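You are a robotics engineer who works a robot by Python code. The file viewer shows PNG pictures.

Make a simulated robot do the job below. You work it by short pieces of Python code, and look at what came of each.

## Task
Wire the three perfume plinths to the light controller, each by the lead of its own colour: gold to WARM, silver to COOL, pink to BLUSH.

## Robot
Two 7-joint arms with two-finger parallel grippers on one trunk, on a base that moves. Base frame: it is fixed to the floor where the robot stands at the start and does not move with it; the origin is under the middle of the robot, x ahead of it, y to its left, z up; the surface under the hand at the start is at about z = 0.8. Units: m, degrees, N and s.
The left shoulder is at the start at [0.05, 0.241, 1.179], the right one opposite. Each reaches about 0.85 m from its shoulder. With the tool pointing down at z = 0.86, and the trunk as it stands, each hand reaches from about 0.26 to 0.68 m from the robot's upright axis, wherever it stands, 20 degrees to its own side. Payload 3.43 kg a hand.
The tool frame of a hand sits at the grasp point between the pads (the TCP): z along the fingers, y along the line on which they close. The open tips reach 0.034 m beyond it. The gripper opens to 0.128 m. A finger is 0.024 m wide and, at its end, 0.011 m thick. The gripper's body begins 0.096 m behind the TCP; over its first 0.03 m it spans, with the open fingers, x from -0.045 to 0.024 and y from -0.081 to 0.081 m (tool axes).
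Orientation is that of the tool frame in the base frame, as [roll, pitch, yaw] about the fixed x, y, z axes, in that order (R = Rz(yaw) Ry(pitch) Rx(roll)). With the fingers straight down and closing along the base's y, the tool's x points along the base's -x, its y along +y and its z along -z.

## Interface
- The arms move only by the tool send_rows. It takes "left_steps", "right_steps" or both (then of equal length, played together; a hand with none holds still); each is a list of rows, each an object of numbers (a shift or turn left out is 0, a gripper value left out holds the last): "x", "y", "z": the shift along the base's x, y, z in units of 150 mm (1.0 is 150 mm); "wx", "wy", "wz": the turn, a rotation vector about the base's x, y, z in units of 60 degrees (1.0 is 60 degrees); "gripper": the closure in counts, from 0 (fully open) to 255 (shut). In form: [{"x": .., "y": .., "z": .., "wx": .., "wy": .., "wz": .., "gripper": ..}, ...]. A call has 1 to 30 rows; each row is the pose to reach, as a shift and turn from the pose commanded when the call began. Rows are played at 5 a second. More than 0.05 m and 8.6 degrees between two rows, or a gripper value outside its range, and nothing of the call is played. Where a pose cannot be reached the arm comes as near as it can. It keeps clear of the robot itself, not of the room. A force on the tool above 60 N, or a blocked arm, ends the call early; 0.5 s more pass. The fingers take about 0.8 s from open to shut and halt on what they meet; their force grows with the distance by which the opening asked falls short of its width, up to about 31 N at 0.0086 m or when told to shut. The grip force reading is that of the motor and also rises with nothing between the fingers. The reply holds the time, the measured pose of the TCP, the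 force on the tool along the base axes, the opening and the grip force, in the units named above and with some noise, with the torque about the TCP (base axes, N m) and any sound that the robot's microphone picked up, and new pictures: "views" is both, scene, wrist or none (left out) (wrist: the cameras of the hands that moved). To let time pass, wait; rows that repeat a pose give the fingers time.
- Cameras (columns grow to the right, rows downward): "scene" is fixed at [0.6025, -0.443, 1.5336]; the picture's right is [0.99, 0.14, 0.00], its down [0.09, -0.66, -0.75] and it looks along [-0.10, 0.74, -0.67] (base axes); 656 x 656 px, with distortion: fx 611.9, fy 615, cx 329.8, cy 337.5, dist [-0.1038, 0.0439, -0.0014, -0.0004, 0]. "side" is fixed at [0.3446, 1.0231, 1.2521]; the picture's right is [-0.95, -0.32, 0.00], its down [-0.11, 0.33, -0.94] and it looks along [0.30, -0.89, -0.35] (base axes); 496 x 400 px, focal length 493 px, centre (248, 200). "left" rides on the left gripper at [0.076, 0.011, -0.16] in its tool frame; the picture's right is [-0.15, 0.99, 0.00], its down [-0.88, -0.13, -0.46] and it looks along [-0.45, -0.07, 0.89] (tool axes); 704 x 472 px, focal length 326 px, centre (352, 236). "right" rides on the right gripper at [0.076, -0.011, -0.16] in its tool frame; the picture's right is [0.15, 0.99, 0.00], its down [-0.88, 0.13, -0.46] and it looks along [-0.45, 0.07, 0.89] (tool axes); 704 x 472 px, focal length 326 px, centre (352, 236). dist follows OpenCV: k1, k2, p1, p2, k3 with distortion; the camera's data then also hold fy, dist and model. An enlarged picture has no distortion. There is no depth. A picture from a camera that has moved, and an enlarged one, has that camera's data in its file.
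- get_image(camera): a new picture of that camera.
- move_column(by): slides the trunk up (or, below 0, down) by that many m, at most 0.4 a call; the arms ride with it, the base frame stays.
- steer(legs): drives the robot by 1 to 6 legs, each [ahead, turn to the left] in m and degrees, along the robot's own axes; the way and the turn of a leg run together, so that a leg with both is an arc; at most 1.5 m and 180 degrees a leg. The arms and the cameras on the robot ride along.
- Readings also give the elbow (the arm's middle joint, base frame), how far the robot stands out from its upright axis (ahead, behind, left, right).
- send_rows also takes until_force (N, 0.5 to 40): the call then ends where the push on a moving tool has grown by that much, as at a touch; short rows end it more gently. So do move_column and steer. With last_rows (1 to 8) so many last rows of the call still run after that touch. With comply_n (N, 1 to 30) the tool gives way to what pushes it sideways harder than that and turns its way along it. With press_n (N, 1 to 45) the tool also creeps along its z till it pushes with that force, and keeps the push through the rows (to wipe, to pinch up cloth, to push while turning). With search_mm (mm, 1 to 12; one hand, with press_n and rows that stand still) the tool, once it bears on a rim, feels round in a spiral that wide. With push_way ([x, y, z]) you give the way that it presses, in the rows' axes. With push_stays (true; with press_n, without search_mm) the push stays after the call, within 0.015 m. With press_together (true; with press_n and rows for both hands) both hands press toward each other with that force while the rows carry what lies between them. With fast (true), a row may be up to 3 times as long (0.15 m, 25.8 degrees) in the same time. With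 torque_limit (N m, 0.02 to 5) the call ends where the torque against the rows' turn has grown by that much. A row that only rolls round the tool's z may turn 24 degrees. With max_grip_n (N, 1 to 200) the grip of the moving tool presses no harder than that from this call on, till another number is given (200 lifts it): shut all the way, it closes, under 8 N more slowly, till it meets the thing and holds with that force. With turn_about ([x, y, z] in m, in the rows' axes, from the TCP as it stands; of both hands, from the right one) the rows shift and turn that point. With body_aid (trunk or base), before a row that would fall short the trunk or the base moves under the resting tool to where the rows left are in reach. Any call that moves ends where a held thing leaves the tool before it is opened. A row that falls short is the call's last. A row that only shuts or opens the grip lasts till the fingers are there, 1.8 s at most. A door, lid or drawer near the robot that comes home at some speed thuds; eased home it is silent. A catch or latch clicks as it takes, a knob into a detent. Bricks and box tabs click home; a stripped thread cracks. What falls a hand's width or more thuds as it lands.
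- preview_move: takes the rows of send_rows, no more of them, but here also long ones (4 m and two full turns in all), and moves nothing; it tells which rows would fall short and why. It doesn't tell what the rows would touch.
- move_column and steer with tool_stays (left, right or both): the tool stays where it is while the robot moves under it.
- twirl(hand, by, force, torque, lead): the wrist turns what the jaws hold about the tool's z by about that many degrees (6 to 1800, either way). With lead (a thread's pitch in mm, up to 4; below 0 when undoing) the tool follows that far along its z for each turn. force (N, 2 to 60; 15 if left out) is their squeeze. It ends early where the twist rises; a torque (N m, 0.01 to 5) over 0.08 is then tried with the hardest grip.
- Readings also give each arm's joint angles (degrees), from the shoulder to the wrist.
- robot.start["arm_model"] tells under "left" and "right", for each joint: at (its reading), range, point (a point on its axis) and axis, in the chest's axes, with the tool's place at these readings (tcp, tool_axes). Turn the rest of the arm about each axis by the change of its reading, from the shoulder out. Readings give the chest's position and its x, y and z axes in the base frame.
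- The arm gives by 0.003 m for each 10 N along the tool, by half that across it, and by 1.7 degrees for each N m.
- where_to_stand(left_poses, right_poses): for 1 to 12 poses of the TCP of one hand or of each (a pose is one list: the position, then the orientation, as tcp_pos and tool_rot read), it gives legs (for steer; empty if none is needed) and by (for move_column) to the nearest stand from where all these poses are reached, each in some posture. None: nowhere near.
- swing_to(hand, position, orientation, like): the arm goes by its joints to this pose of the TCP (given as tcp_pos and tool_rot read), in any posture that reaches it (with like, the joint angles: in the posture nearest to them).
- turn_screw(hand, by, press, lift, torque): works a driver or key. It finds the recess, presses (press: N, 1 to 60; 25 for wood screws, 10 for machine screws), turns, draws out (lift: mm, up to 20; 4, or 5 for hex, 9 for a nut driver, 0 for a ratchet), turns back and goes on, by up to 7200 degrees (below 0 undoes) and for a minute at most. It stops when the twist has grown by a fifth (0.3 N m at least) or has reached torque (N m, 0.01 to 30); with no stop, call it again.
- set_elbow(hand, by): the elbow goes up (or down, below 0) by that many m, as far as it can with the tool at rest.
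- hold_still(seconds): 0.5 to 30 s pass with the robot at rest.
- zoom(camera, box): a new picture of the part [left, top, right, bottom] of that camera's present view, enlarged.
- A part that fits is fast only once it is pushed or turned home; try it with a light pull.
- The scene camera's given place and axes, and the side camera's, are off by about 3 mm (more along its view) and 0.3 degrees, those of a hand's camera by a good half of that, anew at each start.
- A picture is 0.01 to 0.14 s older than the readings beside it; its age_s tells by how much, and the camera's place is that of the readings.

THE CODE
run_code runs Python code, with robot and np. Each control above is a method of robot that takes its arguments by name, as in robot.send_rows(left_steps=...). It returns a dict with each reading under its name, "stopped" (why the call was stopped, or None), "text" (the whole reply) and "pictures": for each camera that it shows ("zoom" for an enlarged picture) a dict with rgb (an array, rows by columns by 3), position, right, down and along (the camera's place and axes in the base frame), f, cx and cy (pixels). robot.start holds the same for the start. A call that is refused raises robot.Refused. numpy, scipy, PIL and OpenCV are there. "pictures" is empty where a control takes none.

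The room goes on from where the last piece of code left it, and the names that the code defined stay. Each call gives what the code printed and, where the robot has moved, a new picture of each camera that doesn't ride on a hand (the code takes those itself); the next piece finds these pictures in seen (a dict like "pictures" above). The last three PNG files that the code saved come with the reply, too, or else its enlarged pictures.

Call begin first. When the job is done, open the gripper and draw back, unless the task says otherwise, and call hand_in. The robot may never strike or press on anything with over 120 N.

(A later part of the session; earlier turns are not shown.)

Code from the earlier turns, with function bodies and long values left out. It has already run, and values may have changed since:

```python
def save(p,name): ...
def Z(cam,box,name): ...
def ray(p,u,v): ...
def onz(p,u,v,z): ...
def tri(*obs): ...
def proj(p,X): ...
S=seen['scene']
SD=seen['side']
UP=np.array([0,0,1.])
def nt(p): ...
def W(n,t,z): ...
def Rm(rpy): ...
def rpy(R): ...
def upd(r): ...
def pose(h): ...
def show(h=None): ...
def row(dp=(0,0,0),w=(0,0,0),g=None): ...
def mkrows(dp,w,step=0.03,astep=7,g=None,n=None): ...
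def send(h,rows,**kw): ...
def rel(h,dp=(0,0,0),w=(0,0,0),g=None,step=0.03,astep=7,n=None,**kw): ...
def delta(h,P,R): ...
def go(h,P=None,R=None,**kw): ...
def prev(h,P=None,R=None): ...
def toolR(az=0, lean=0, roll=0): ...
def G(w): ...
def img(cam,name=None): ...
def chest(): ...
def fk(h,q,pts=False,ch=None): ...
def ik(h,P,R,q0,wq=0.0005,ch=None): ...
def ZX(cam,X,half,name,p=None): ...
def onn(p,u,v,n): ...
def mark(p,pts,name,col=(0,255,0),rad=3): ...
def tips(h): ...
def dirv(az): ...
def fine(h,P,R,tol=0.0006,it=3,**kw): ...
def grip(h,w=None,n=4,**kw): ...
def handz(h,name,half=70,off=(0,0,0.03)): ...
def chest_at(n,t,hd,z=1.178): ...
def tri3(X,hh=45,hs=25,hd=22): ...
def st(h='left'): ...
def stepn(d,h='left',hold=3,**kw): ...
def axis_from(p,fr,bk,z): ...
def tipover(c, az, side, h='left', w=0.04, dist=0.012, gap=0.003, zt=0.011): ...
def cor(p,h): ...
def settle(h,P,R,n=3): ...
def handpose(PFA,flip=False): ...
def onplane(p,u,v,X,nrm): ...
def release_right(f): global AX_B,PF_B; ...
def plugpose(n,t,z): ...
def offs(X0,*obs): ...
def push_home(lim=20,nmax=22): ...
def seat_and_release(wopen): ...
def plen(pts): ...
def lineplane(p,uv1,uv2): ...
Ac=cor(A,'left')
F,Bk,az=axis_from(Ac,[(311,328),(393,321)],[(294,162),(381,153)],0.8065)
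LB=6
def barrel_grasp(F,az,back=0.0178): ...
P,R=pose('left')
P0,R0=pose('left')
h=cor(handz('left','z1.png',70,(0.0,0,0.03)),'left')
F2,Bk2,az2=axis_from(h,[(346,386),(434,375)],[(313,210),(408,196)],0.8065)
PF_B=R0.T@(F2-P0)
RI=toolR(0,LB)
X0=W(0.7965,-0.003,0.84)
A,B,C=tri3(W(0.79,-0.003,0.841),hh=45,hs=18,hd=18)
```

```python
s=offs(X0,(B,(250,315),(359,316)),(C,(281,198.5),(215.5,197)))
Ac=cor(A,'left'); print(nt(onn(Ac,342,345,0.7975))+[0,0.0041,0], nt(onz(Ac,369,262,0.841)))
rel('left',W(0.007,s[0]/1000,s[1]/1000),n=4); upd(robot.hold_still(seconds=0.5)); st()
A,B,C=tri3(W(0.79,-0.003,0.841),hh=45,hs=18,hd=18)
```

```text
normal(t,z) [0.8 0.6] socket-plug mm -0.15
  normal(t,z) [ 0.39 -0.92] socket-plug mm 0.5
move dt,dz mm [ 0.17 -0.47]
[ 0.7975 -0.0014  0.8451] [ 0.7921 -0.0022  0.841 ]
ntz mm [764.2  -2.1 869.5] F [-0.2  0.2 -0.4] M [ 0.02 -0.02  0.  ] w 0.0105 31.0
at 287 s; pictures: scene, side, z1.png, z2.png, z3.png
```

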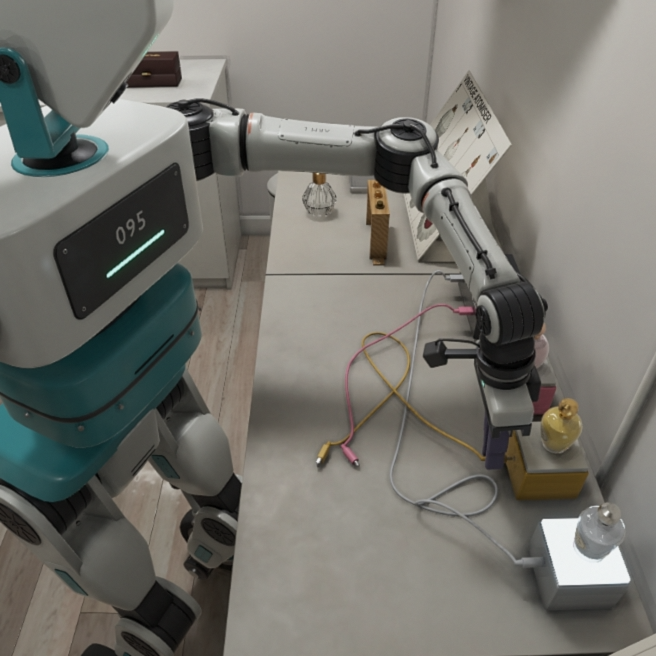

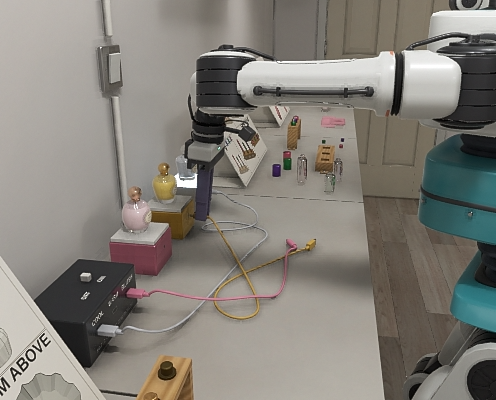

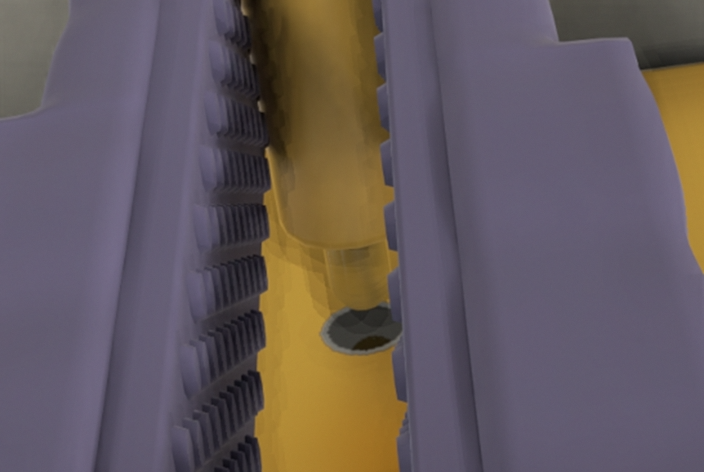

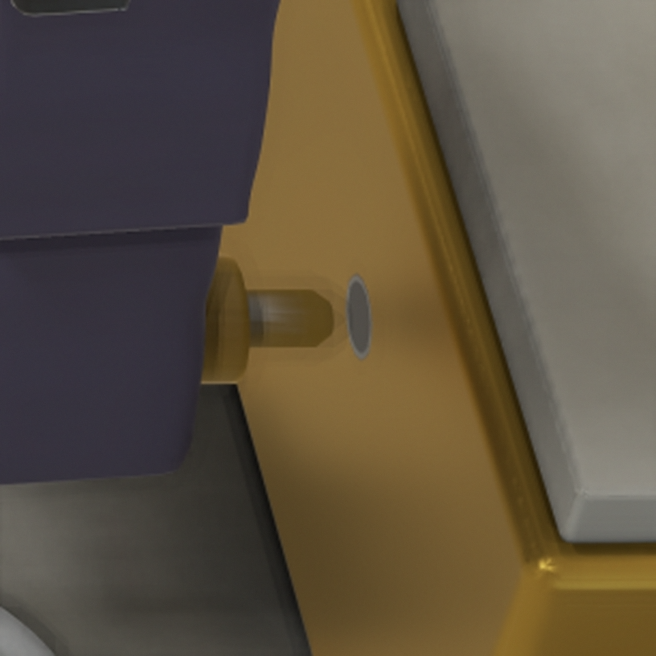

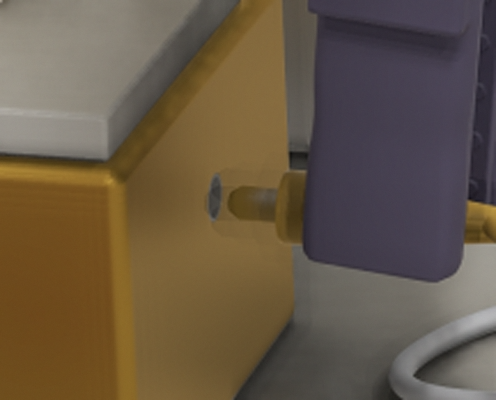

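```python
s=offs(X0,(B,(315,318.5),(359,316)),(C,(240,202.5),(215.5,197)))
stepn((1,s[0],s[1]))
for i in range(9):
    F=stepn((1,0,0))
    if F[0]<-5: break
A,B,C=tri3(W(0.79,-0.003,0.841),hh=45,hs=18,hd=18)
```

```text
normal(t,z) [0.8 0.6] socket-plug mm 0.21
  normal(t,z) [ 0.39 -0.92] socket-plug mm -0.6
move dt,dz mm [-0.18  0.58]
ntz mm [765.5  -2.6 869.7] F [ 0.  -0.1  0.1] M [-0.01  0.   -0.02] w 0.0105 31.4  
ntz mm [766.8  -1.8 869.3] F [-0.8 -0.6 -1.1] M [0.   0.07 0.01] w 0.0105 31.2  
ntz mm [766.8  -1.8 869.3] F [-0.4 -0.2 -1.1] M [-0.03  0.06  0.  ] w 0.0105 31.0  
ntz mm [768.5  -2.5 870.4] F [-2.2 -0.  -0.4] M [0.02 0.1  0.01] w 0.0105 31.5  
ntz mm [768.8  -2.5 870.5] F [-2.3 -0.6 -2.1] M [-0.03  0.17 -0.02] w 0.0105 31.4  
ntz mm [769.6  -1.9 871.5] F [-3.4 -0.3 -1.6] M [-0.01  0.17 -0.08] w 0.0105 30.8  
ntz mm [768.9  -3.6 871.3] F [-4.9 -0.3 -1.8] M [ 0.01  0.23 -0.02] w 0.0105 31.0  
ntz mm [770.6  -2.8 869.6] F [-5.  -0.2 -2. ] M [0.02 0.25 0.01] w 0.0105 30.5
at 294 s; pictures: scene, side, z1.png, z2.png, z3.png
```

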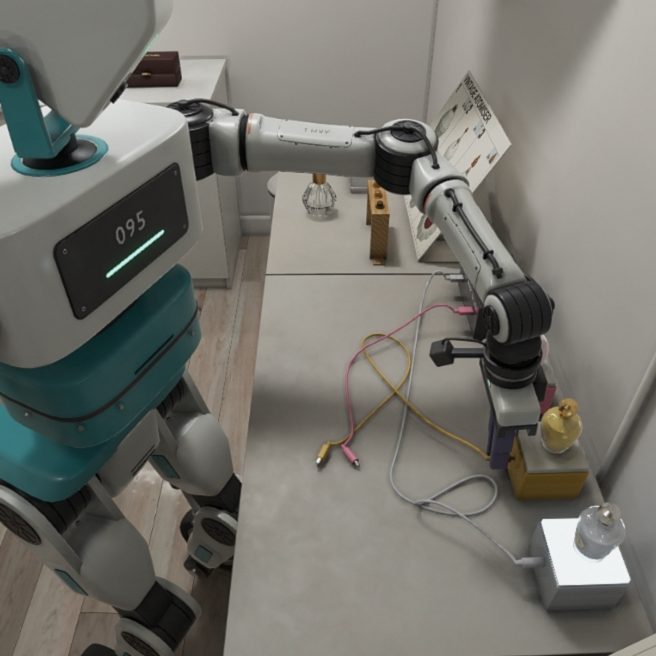

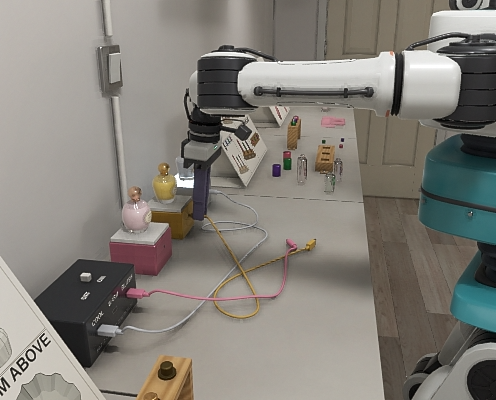

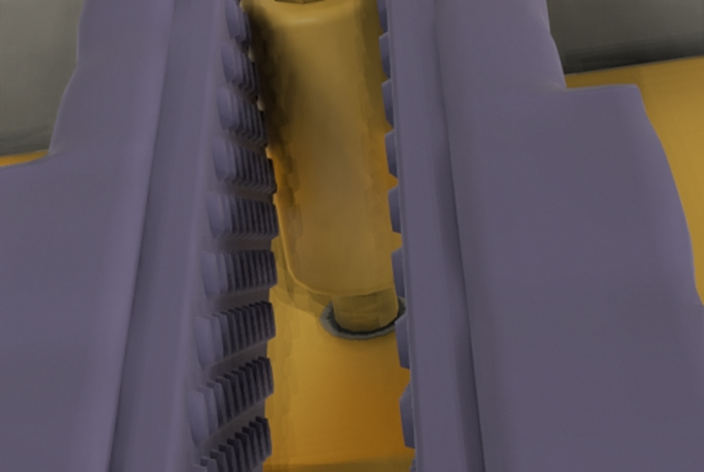

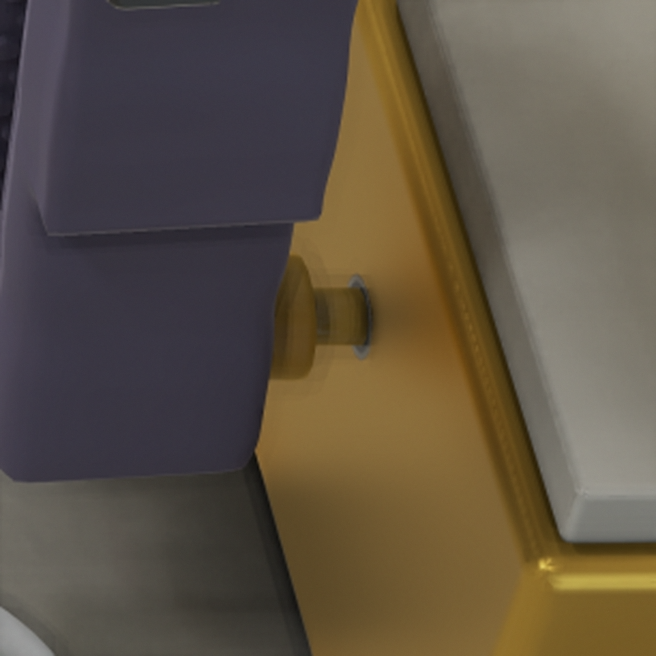

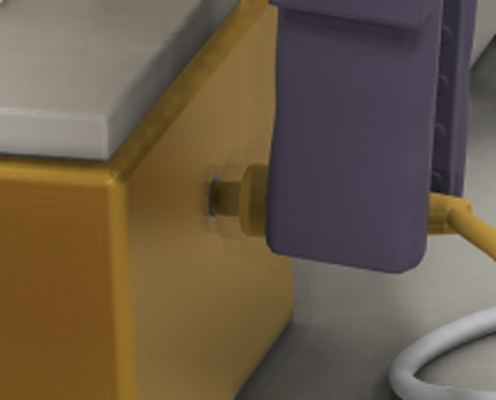

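```python
ok=push_home(); print(ok)
if ok: seat_and_release(0.025)
A,B,C=tri3(W(0.78,-0.003,0.841),hh=60,hs=25,hd=25)
```

```text
ntz mm [770.8  -2.8 869.6] F [-5.8 -0.  -1.6] M [-0.02  0.21 -0.08] w 0.0105 30.8  
ntz mm [770.9  -2.7 869.2] F [-6.9  0.4 -1.5] M [-0.    0.27 -0.03] w 0.0105 31.3  
ntz mm [771.1  -2.7 869.2] F [-7.6  0.1 -1.8] M [-0.01  0.27  0.02] w 0.0105 30.4  
ntz mm [771.5  -2.5 869.2] F [-8.5 -0.5  0.2] M [-0.01  0.26 -0.06] w 0.0105 30.2  
ntz mm [771.9  -2.2 870.3] F [-9.1 -0.4 -0. ] M [-0.01  0.28 -0.04] w 0.0105 31.1  
ntz mm [772.4  -2.4 870.4] F [-10.5   1.    0.7] M [0.07 0.3  0.04] w 0.0105 30.7  
ntz mm [773.1  -3.6 870.5] F [-12.2   1.8   1.2] M [0.02 0.34 0.05] w 0.0105 31.2  
ntz mm [777.5  -2.  869.8] F [-9.   1.   0.1] M [0.03 0.27 0.02] w 0.0105 30.5 {'heard': 'snap'} 
True
ntz mm [778.   -2.  869.8] F [-9.3  0.7  0.8] M [0.02 0.3  0.04] w 0.0105 31.3  
ntz mm [777.4  -2.7 870.4] F [-11.4   1.4   1.3] M [0.03 0.32 0.04] w 0.0105 31.2  
ntz mm [777.5  -2.7 870.4] F [-12.7   2.1   1.3] M [0.05 0.32 0.04] w 0.0105 32.0  
ntz mm [777.4  -2.6 870.4] F [-10.9  -0.    0.3] M [0.02 0.3  0.03] w 0.0105 30.8  
ntz mm [777.4  -2.7 870.3] F [-9.6  1.2  0.8] M [0.02 0.29 0.11] w 0.0105 30.5  
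ntz mm [777.2  -2.6 870.2] F [-6.2 -1.1 -0.7] M [-0.03  0.22  0.  ] w 0.0105 31.2  
ntz mm [777.1  -2.6 870.1] F [-4.7 -0.3  0.1] M [-0.03  0.18  0.  ] w 0.0105 31.6  
ntz mm [777.   -2.6 870. ] F [-0.8 -0.7 -0.5] M [0.01 0.04 0.  ] w 0.0105 30.8  
ntz mm [776.9  -2.6 870. ] F [ 2.3 -0.9 -2.3] M [0.01 0.01 0.01] w 0.0105 30.9  
ntz mm [776.9  -2.6 870. ] F [ 2.7 -1.2 -2.1] M [-0.03  0.    0.01] w 0.0105 31.3  
ntz mm [777.   -2.6 870. ] F [ 0.4 -0.5 -2.5] M [0.02 0.06 0.01] w 0.0105 30.3  
ntz mm [776.4  -2.5 870.8] F [-0.2  0.1 -0.8] M [-0.02 -0.02 -0.01] w 0.0249 0.0  
ntz mm [769.4  -2.7 921. ] F [-0.5  0.4  0.4] M [0.02 0.03 0.02] w 0.0249 0.1  
ntz mm [749.6  -2.6 961.1] F [ 0.5  0.9 -0.1] M [-0.01  0.   -0.02] w 0.0249 0.1
at 315 s; pictures: scene, side, z1.png, z2.png, z3.png
```

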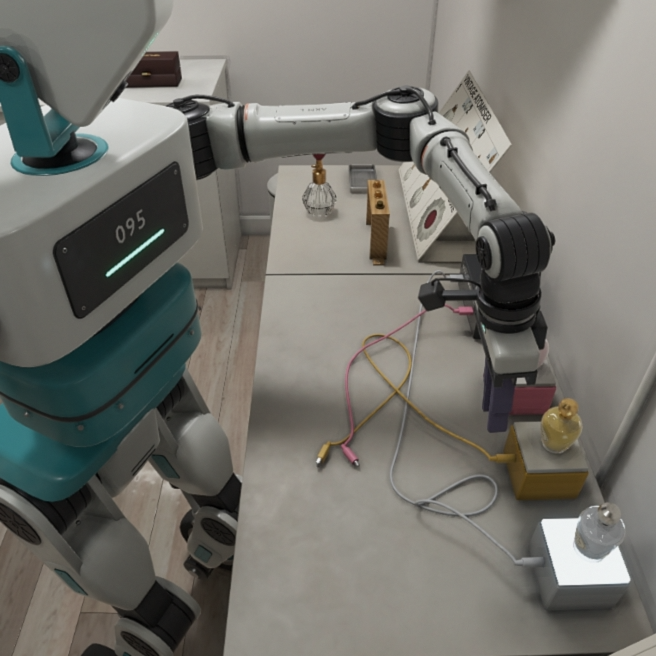

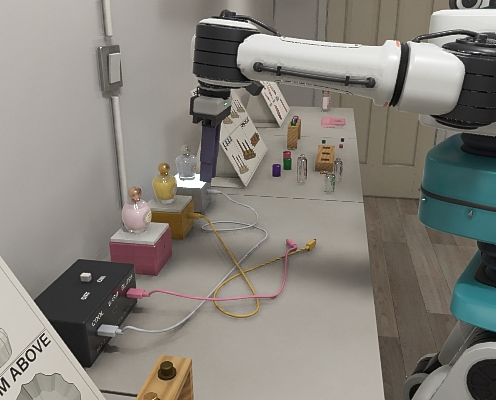

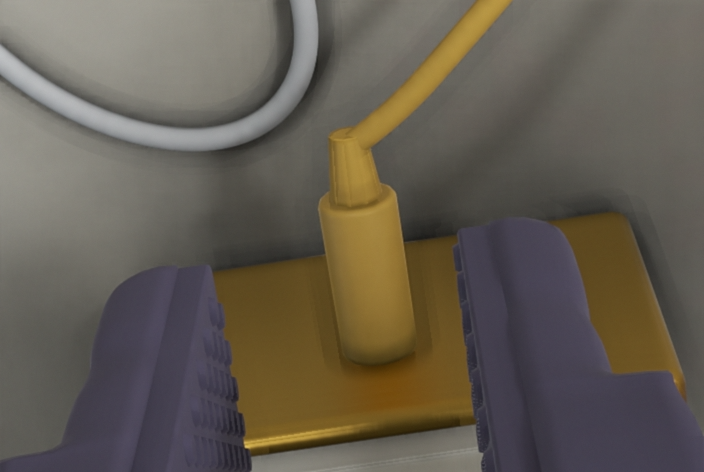

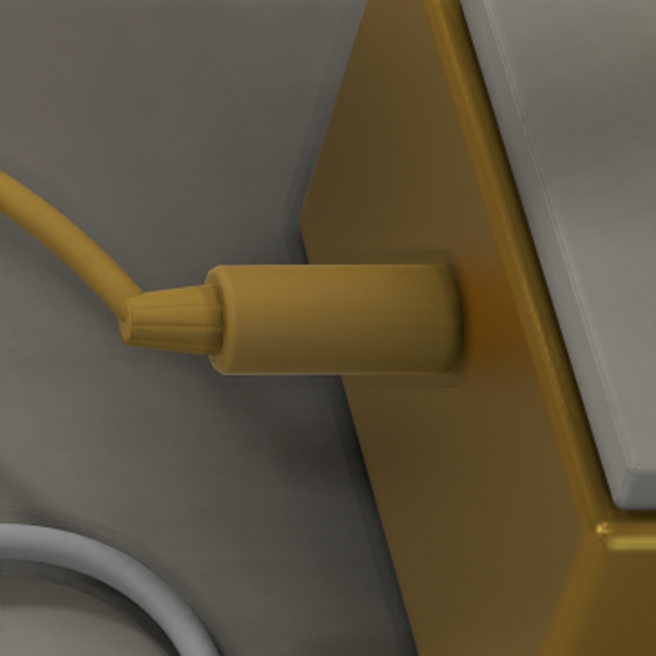

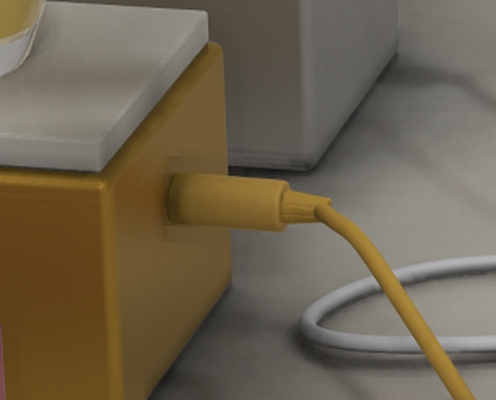

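```python
go('left',W(0.57,0.04,0.95),toolR(-55,LB),g=G(0.026)); go('left',W(0.562,0.046,0.872),toolR(-55,LB),step=0.012); show('left')
A=ZX('left',W(0.565,0.04,0.806),80,'z1.png'); B=ZX('scene',W(0.555,0.045,0.806),35,'z2.png',S); C=ZX('side',W(0.555,0.045,0.806),30,'z3.png',SD)
```

```text
left ntz [0.5591 0.0449 0.872 ] rpy [179.8, 6.0, 132.9] F(ntz) [ 0.5  0.4 -0.5] M [-0.   -0.03  0.01] w 0.0257 gf 0.0 q [91.7, 36.3, -103.9, 123.2, 78.6, -75.4, 59.2]
at 319 s; pictures: scene, side, z1.png, z2.png, z3.png
```

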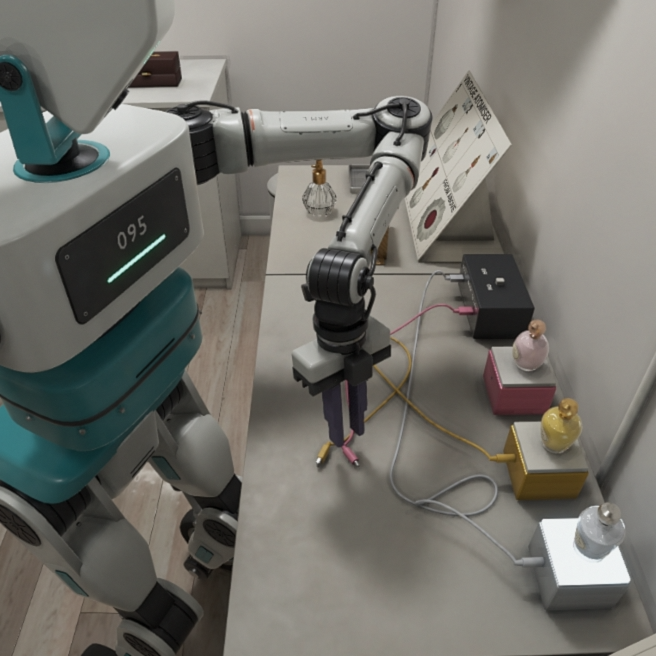

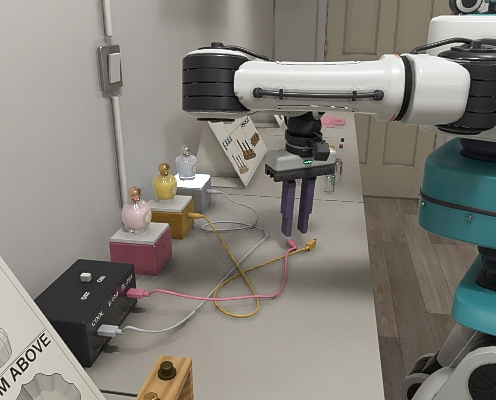

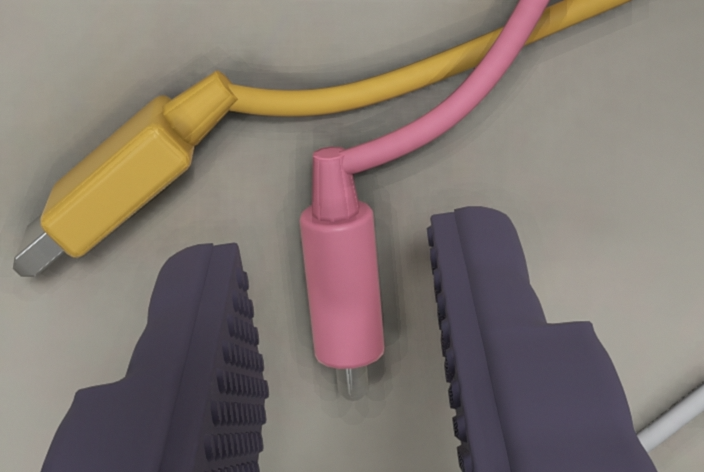

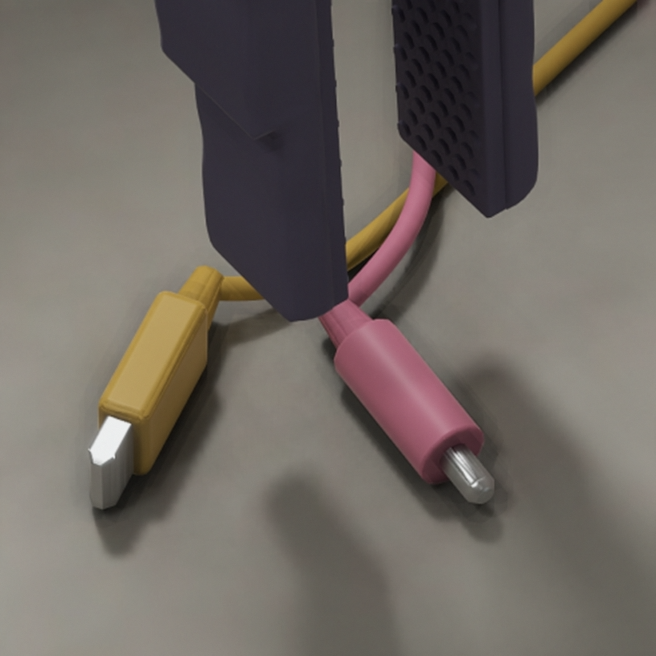

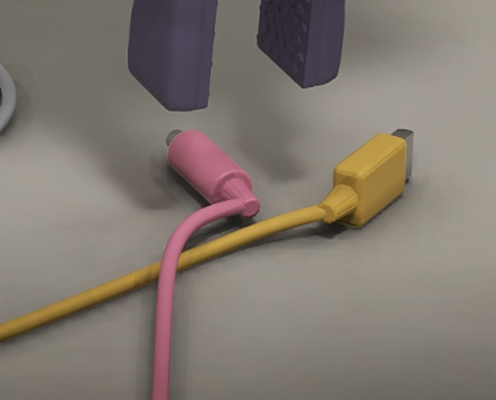

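```python
Ac=cor(A,'left')
F,Bk,az=axis_from(Ac,[(316,358),(384,352)],[(301,220),(373,213)],0.8065)
R=toolR(az,LB); c_=F-dirv(az)*0.0165; P=c_-0.030*R[:,2]; P[2]=0.8366
print('gold corner in tool',R.T@(onz(Ac,192,150,0.8165)-P))
go('left',P+0.02*UP,R,step=0.01,g=G(0.021)); settle('left',P+0.018*UP,R); settle('left',P,R); st()
h=cor(handz('left','z1.png',70,(0.0,0,0.03)),'left'); P,R=pose('left'); B=ZX('scene',P-0.028*UP,25,'z2.png',S)
```

```text
front [0.5738 0.0202 0.8065] back [0.5604 0.0424 0.8065] len 0.026 az -58.8 width 0.0118
gold corner in tool [ 0.0257 -0.0206  0.0175]
err mm [ 0.4 -0.1  0.6] deg [-0.    0.   -0.27]
err mm [-0.1 -1.   0.1] deg [0.03 0.14 0.12]
ntz mm [563.8  37.9 836.5] F [ 0.1 -0.2  0.2] M [ 0.01 -0.   -0.02] w 0.0208 0.1
at 323 s; pictures: scene, side, z1.png, z2.png
```

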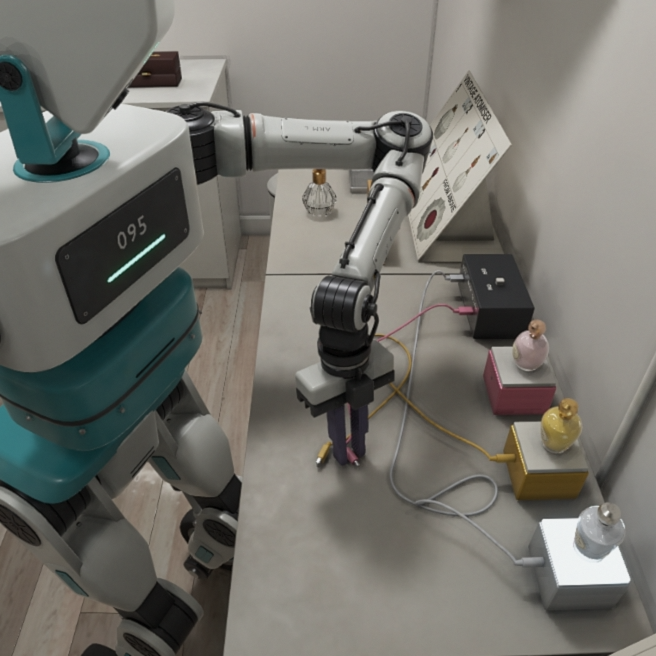

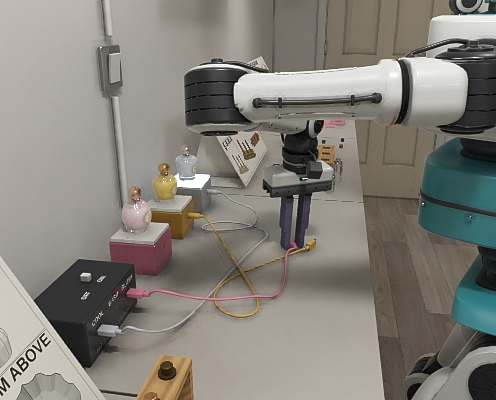

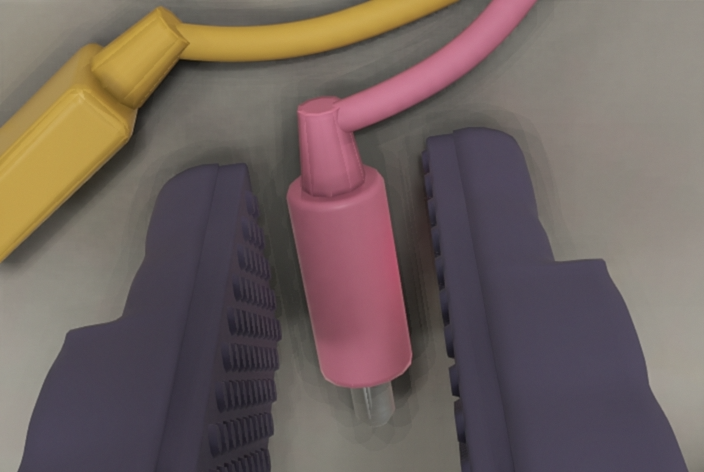

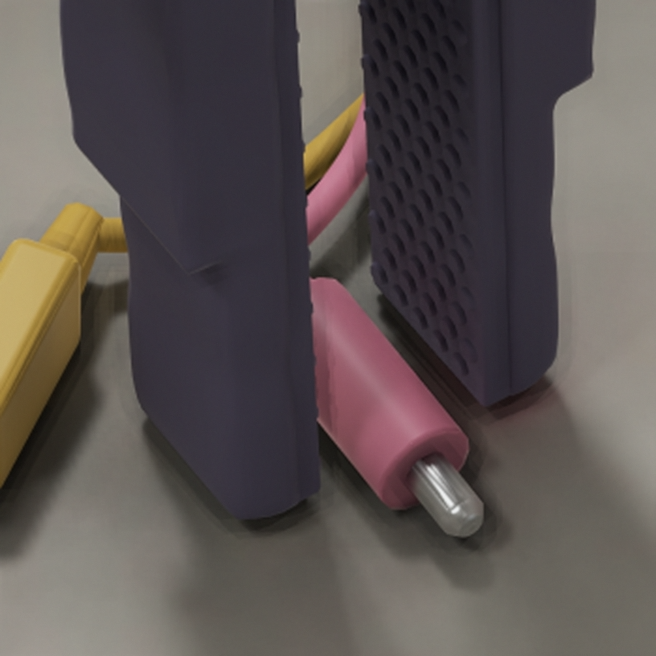

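```python
grip('left'); st(); P0,R0=pose('left')
F2,Bk2,az2=axis_from(h,[(321,372),(413,362)],[(288,198),(385,183)],0.8065)
PF_B=R0.T@(F2-P0); print(PF_B); PF_B[1]=0
rel('left',[0,0,0.06],step=0.012); st()
go('left',W(0.64,0.09,0.92),toolR(-30,LB),step=0.012,astep=4)
go('left',W(0.72,0.15,0.90),toolR(0,LB),step=0.012,astep=4); st()
go('left',plugpose(0.765,0.157,0.86),RI,step=0.008)
go('left',plugpose(0.781,0.157,0.8405),RI,step=0.005); upd(robot.hold_still(seconds=0.5)); st()
X0=W(0.7965,0.156,0.84)
A,B,C=tri3(W(0.79,0.156,0.841),hh=45,hs=18,hd=20)
```

```text
ntz mm [563.8  38.  836.3] F [-0.1 -0.1 -0. ] M [ 0.01 -0.01 -0.01] w 0.0108 31.0  
front [0.5739 0.0183 0.8065] back [0.5605 0.0403 0.8065] len 0.0258 az -58.7 width 0.0121
[-0.0189 -0.0017  0.032 ]
ntz mm [564.7  39.3 897.3] F [ 0.3 -0.6 -0.3] M [0.02 0.04 0.05] w 0.0108 30.3  
ntz mm [721.4 149.4 900.1] F [-0.1 -0.2  0.1] M [ 0.02 -0.03  0.03] w 0.0107 31.2  
ntz mm [760.2 156.9 871. ] F [ 0.2  0.1 -0.1] M [ 0.01  0.01 -0.01] w 0.0107 31.5
at 333 s; pictures: scene, side, z1.png, z2.png, z3.png
```

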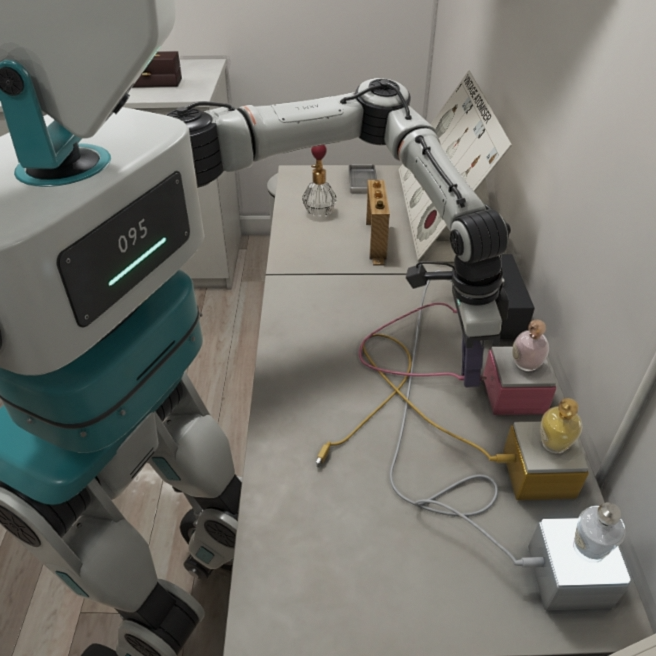

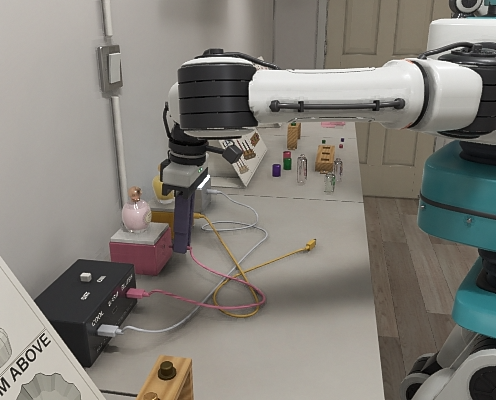

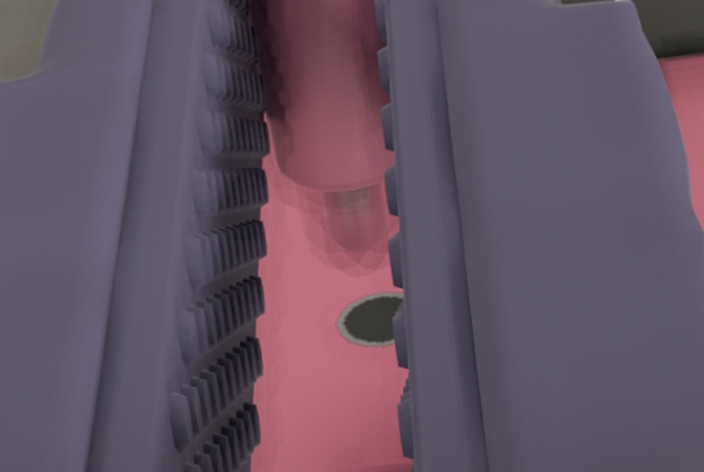

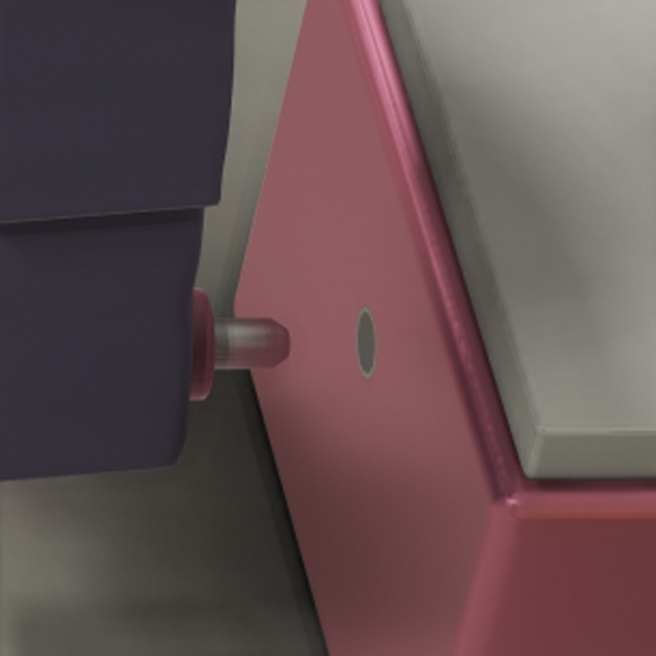

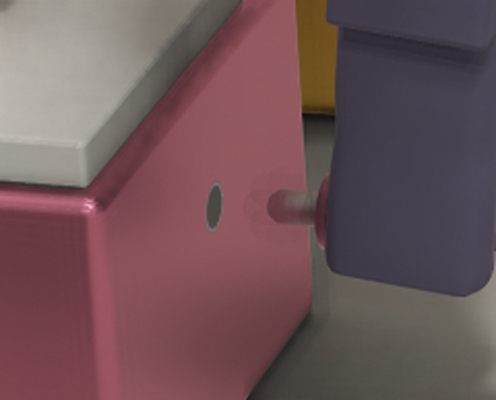

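```python
s=offs(X0,(B,(275,343),(366.5,342.5)),(C,(280,207),(214,206.5)))
rel('left',W(0.0065,s[0]/1000+0.0002,s[1]/1000),n=4); upd(robot.hold_still(seconds=0.5)); st()
A,B,C=tri3(W(0.79,0.156,0.841),hh=45,hs=18,hd=20)
```

```text
normal(t,z) [0.71 0.7 ] socket-plug mm 0.0
  normal(t,z) [ 0.45 -0.89] socket-plug mm 0.75
move dt,dz mm [ 0.55 -0.56]
ntz mm [766.  156.4 869.3] F [-0.4  0.  -0.3] M [0.   0.03 0.01] w 0.0107 31.4
at 335 s; pictures: scene, side, z1.png, z2.png, z3.png
```

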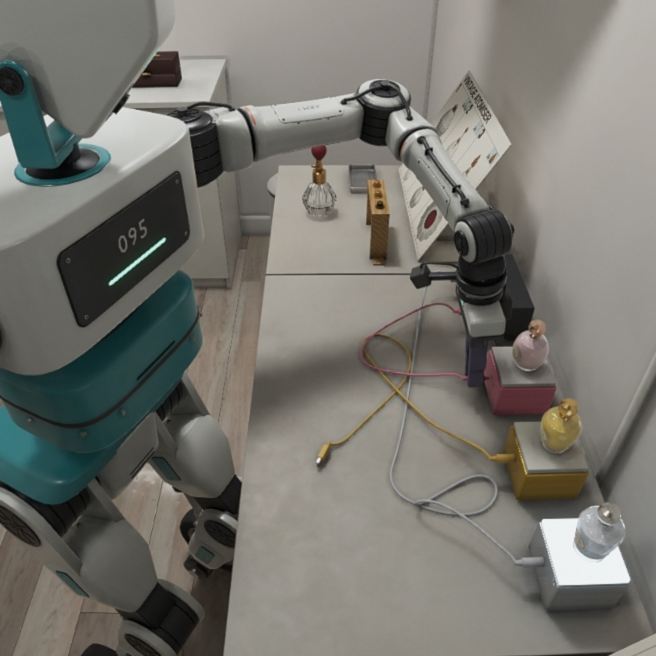

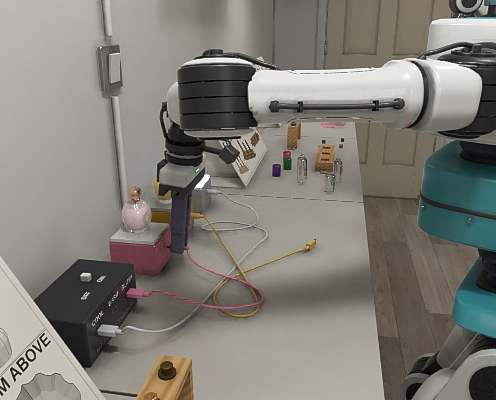

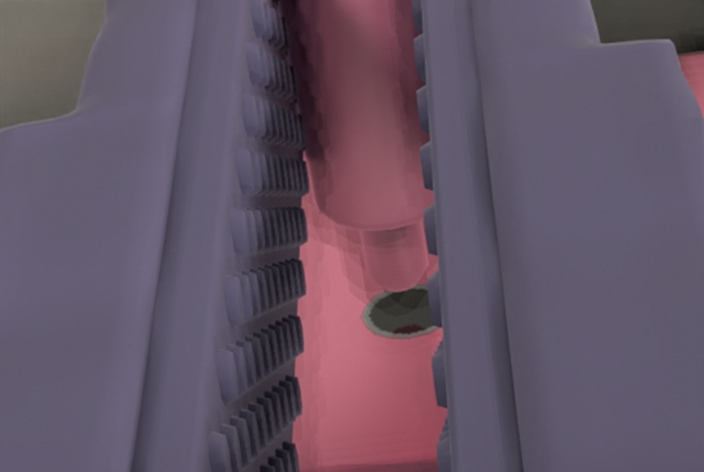

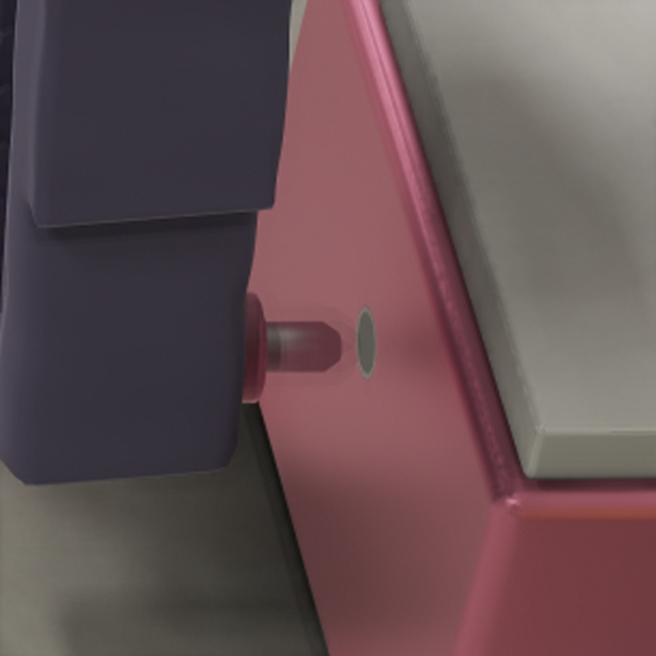

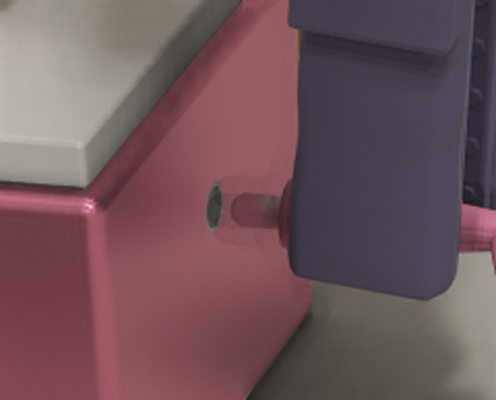

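```python
s=offs(X0,(B,(325,347),(366.5,342.5)),(C,(243,210.5),(214,206.5)))
stepn((1,s[0],s[1]))
for i in range(9):
    F=stepn((1,0,0))
    if F[0]<-5: break
A,B,C=tri3(W(0.79,0.156,0.841),hh=45,hs=18,hd=20)
```

```text
normal(t,z) [0.71 0.7 ] socket-plug mm 0.46
  normal(t,z) [ 0.45 -0.89] socket-plug mm -0.25
move dt,dz mm [0.25 0.4 ]
ntz mm [765.8 157.3 870.2] F [-0.3  0.2  0. ] M [ 0.03  0.02 -0.03] w 0.0107 31.6  
ntz mm [767.6 158.5 869.4] F [0.3 0.  0. ] M [ 0.01 -0.01  0.03] w 0.0107 31.5  
ntz mm [768.2 158.7 869.4] F [ 0.   0.  -0.2] M [-0.03  0.01 -0.03] w 0.0107 30.7  
ntz mm [769.4 157.5 869.4] F [-1.1 -1.7  0.1] M [-0.07  0.02 -0.09] w 0.0107 30.9  
ntz mm [769.8 157.5 869.4] F [-1.8 -2.2 -0.2] M [-0.07  0.05 -0.06] w 0.0107 31.0  
ntz mm [771.3 157.8 869.9] F [-2.8 -2.6  0. ] M [-0.09  0.09 -0.04] w 0.0107 31.3  
ntz mm [771.7 157.7 869.9] F [-3.4 -0.9  0.1] M [-0.05  0.09 -0.01] w 0.0107 31.0  
ntz mm [772.2 157.7 869.7] F [-4.5 -0.7 -1.2] M [-0.03  0.16 -0.02] w 0.0107 30.8  
ntz mm [772.5 157.5 870.5] F [-6.2 -0.5  0.7] M [-0.03  0.18  0.  ] w 0.0107 31.2
at 343 s; pictures: scene, side, z1.png, z2.png, z3.png
```

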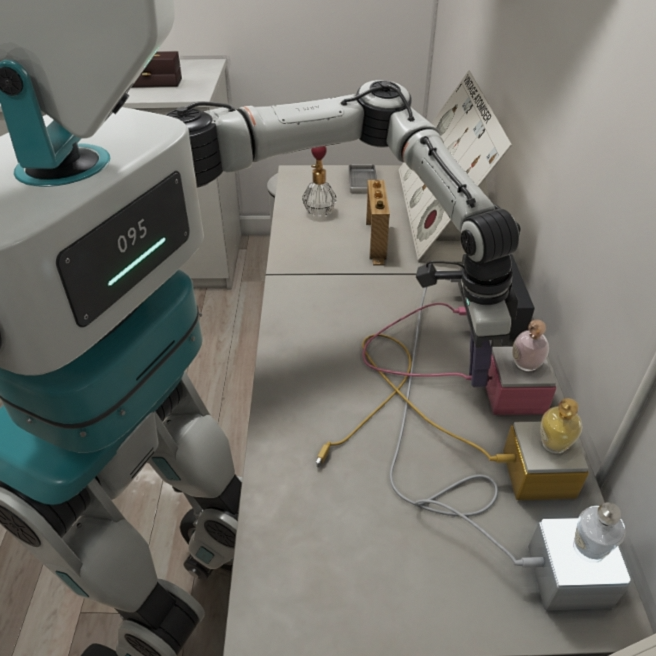

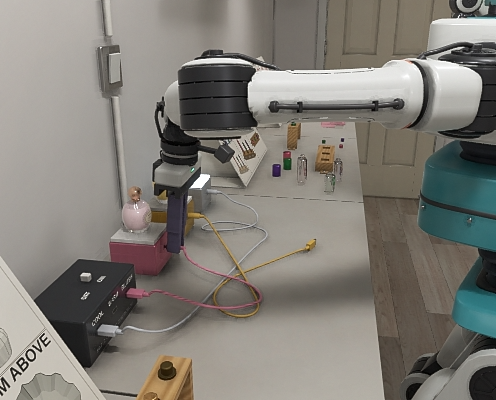

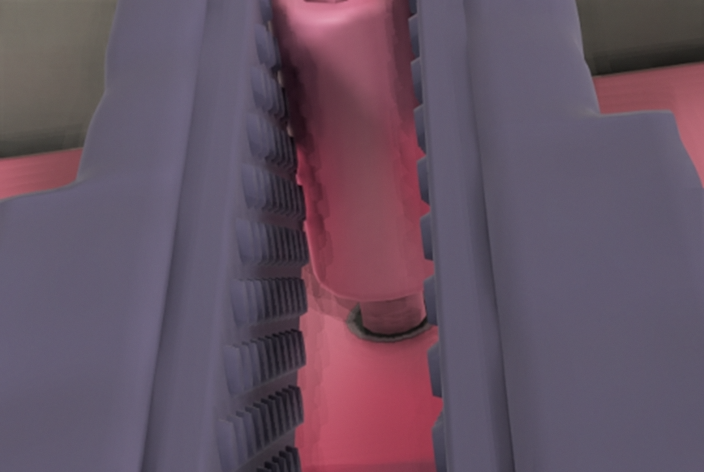

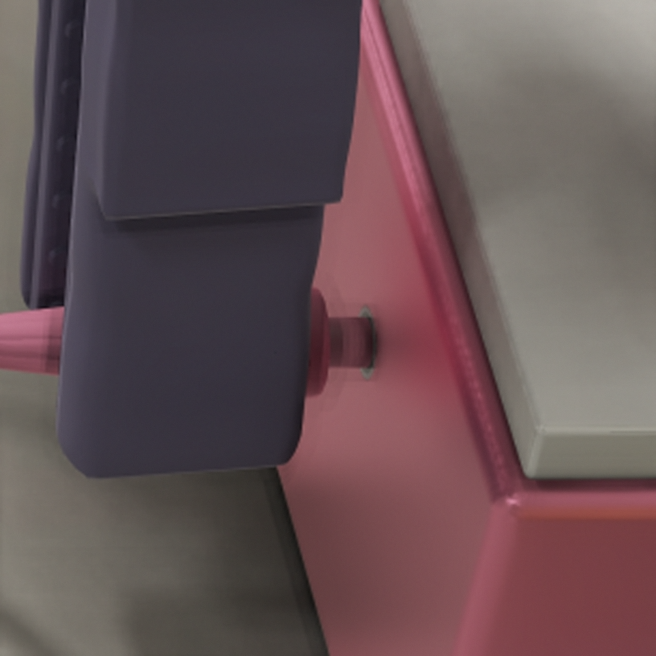

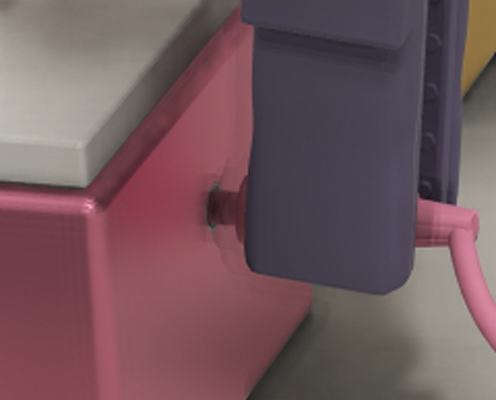

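```python
ok=push_home(); print(ok)
if ok: seat_and_release(0.025)
A,B,C=tri3(W(0.78,0.156,0.841),hh=60,hs=25,hd=28)
```

```text
ntz mm [772.9 157.4 870.5] F [-7.1 -0.2  1. ] M [-0.05  0.2   0.  ] w 0.0107 31.3  
ntz mm [773.  157.4 870.5] F [-7.6 -0.2  1.1] M [-0.01  0.2   0.02] w 0.0107 31.4  
ntz mm [774.2 157.  870.6] F [-8.7 -1.4 -0.3] M [-0.03  0.26 -0.04] w 0.0107 31.4  
ntz mm [774.6 157.  870.6] F [-10.   -0.1  -0.5] M [-0.04  0.31  0.01] w 0.0107 30.5  
ntz mm [774.5 157.7 871.1] F [-10.3   0.2   0. ] M [-0.02  0.3   0.03] w 0.0107 31.2  
ntz mm [773.9 157.6 869. ] F [-11.8   0.6   0.1] M [0.01 0.34 0.02] w 0.0107 31.3  
ntz mm [778.6 157.5 870. ] F [-8.9 -1.  -0.7] M [-0.05  0.25 -0.07] w 0.0107 31.3 {'heard': 'snap'} 
True
ntz mm [778.6 157.4 869.9] F [-9.2 -0.2 -0.5] M [ 0.    0.3  -0.03] w 0.0107 30.5  
ntz mm [779.1 157.4 870. ] F [-10.2   0.3  -0.2] M [0.01 0.32 0.01] w 0.0107 31.1  
ntz mm [778.8 158.6 869.1] F [-12.4   0.2   0.3] M [0.02 0.32 0.04] w 0.0107 30.9  
ntz mm [778.7 158.6 869. ] F [-9.2  0.3 -0.4] M [0.03 0.24 0.03] w 0.0107 30.9  
ntz mm [778.6 158.4 868.9] F [-7.7  1.6  1.4] M [0.06 0.21 0.03] w 0.0107 31.1  
ntz mm [778.4 158.4 868.8] F [-4.3  1.7  0.4] M [0.08 0.13 0.06] w 0.0107 30.2  
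ntz mm [778.3 158.4 868.7] F [-2.4  1.4  0.6] M [0.04 0.06 0.05] w 0.0107 31.3  
ntz mm [778.3 158.4 868.7] F [-0.7  1.9  0.2] M [0.08 0.04 0.06] w 0.0107 31.0  
ntz mm [778.  156.6 869.2] F [ 1.2  3.2 -0.1] M [0.11 0.   0.04] w 0.0107 30.6  
ntz mm [777.9 156.6 869.2] F [ 3.   2.4 -0.5] M [ 0.05 -0.05  0.06] w 0.0107 31.2  
ntz mm [778.  156.6 869.2] F [-0.5  2.7  0.3] M [ 0.08 -0.02  0.06] w 0.0107 31.0  
ntz mm [777.8 155.7 869.1] F [-0.4  0.8  0. ] M [ 0.01 -0.01 -0.02] w 0.0256 0.0  
ntz mm [769.9 156.6 919.8] F [ 0.2  0.3 -0.3] M [-0.04  0.01  0.05] w 0.0256 0.1  
ntz mm [748.3 156.5 958.3] F [ 0.1 -0.   0.9] M [ 0.02  0.05 -0.01] w 0.0256 0.0
at 364 s; pictures: scene, side, z1.png, z2.png, z3.png
```

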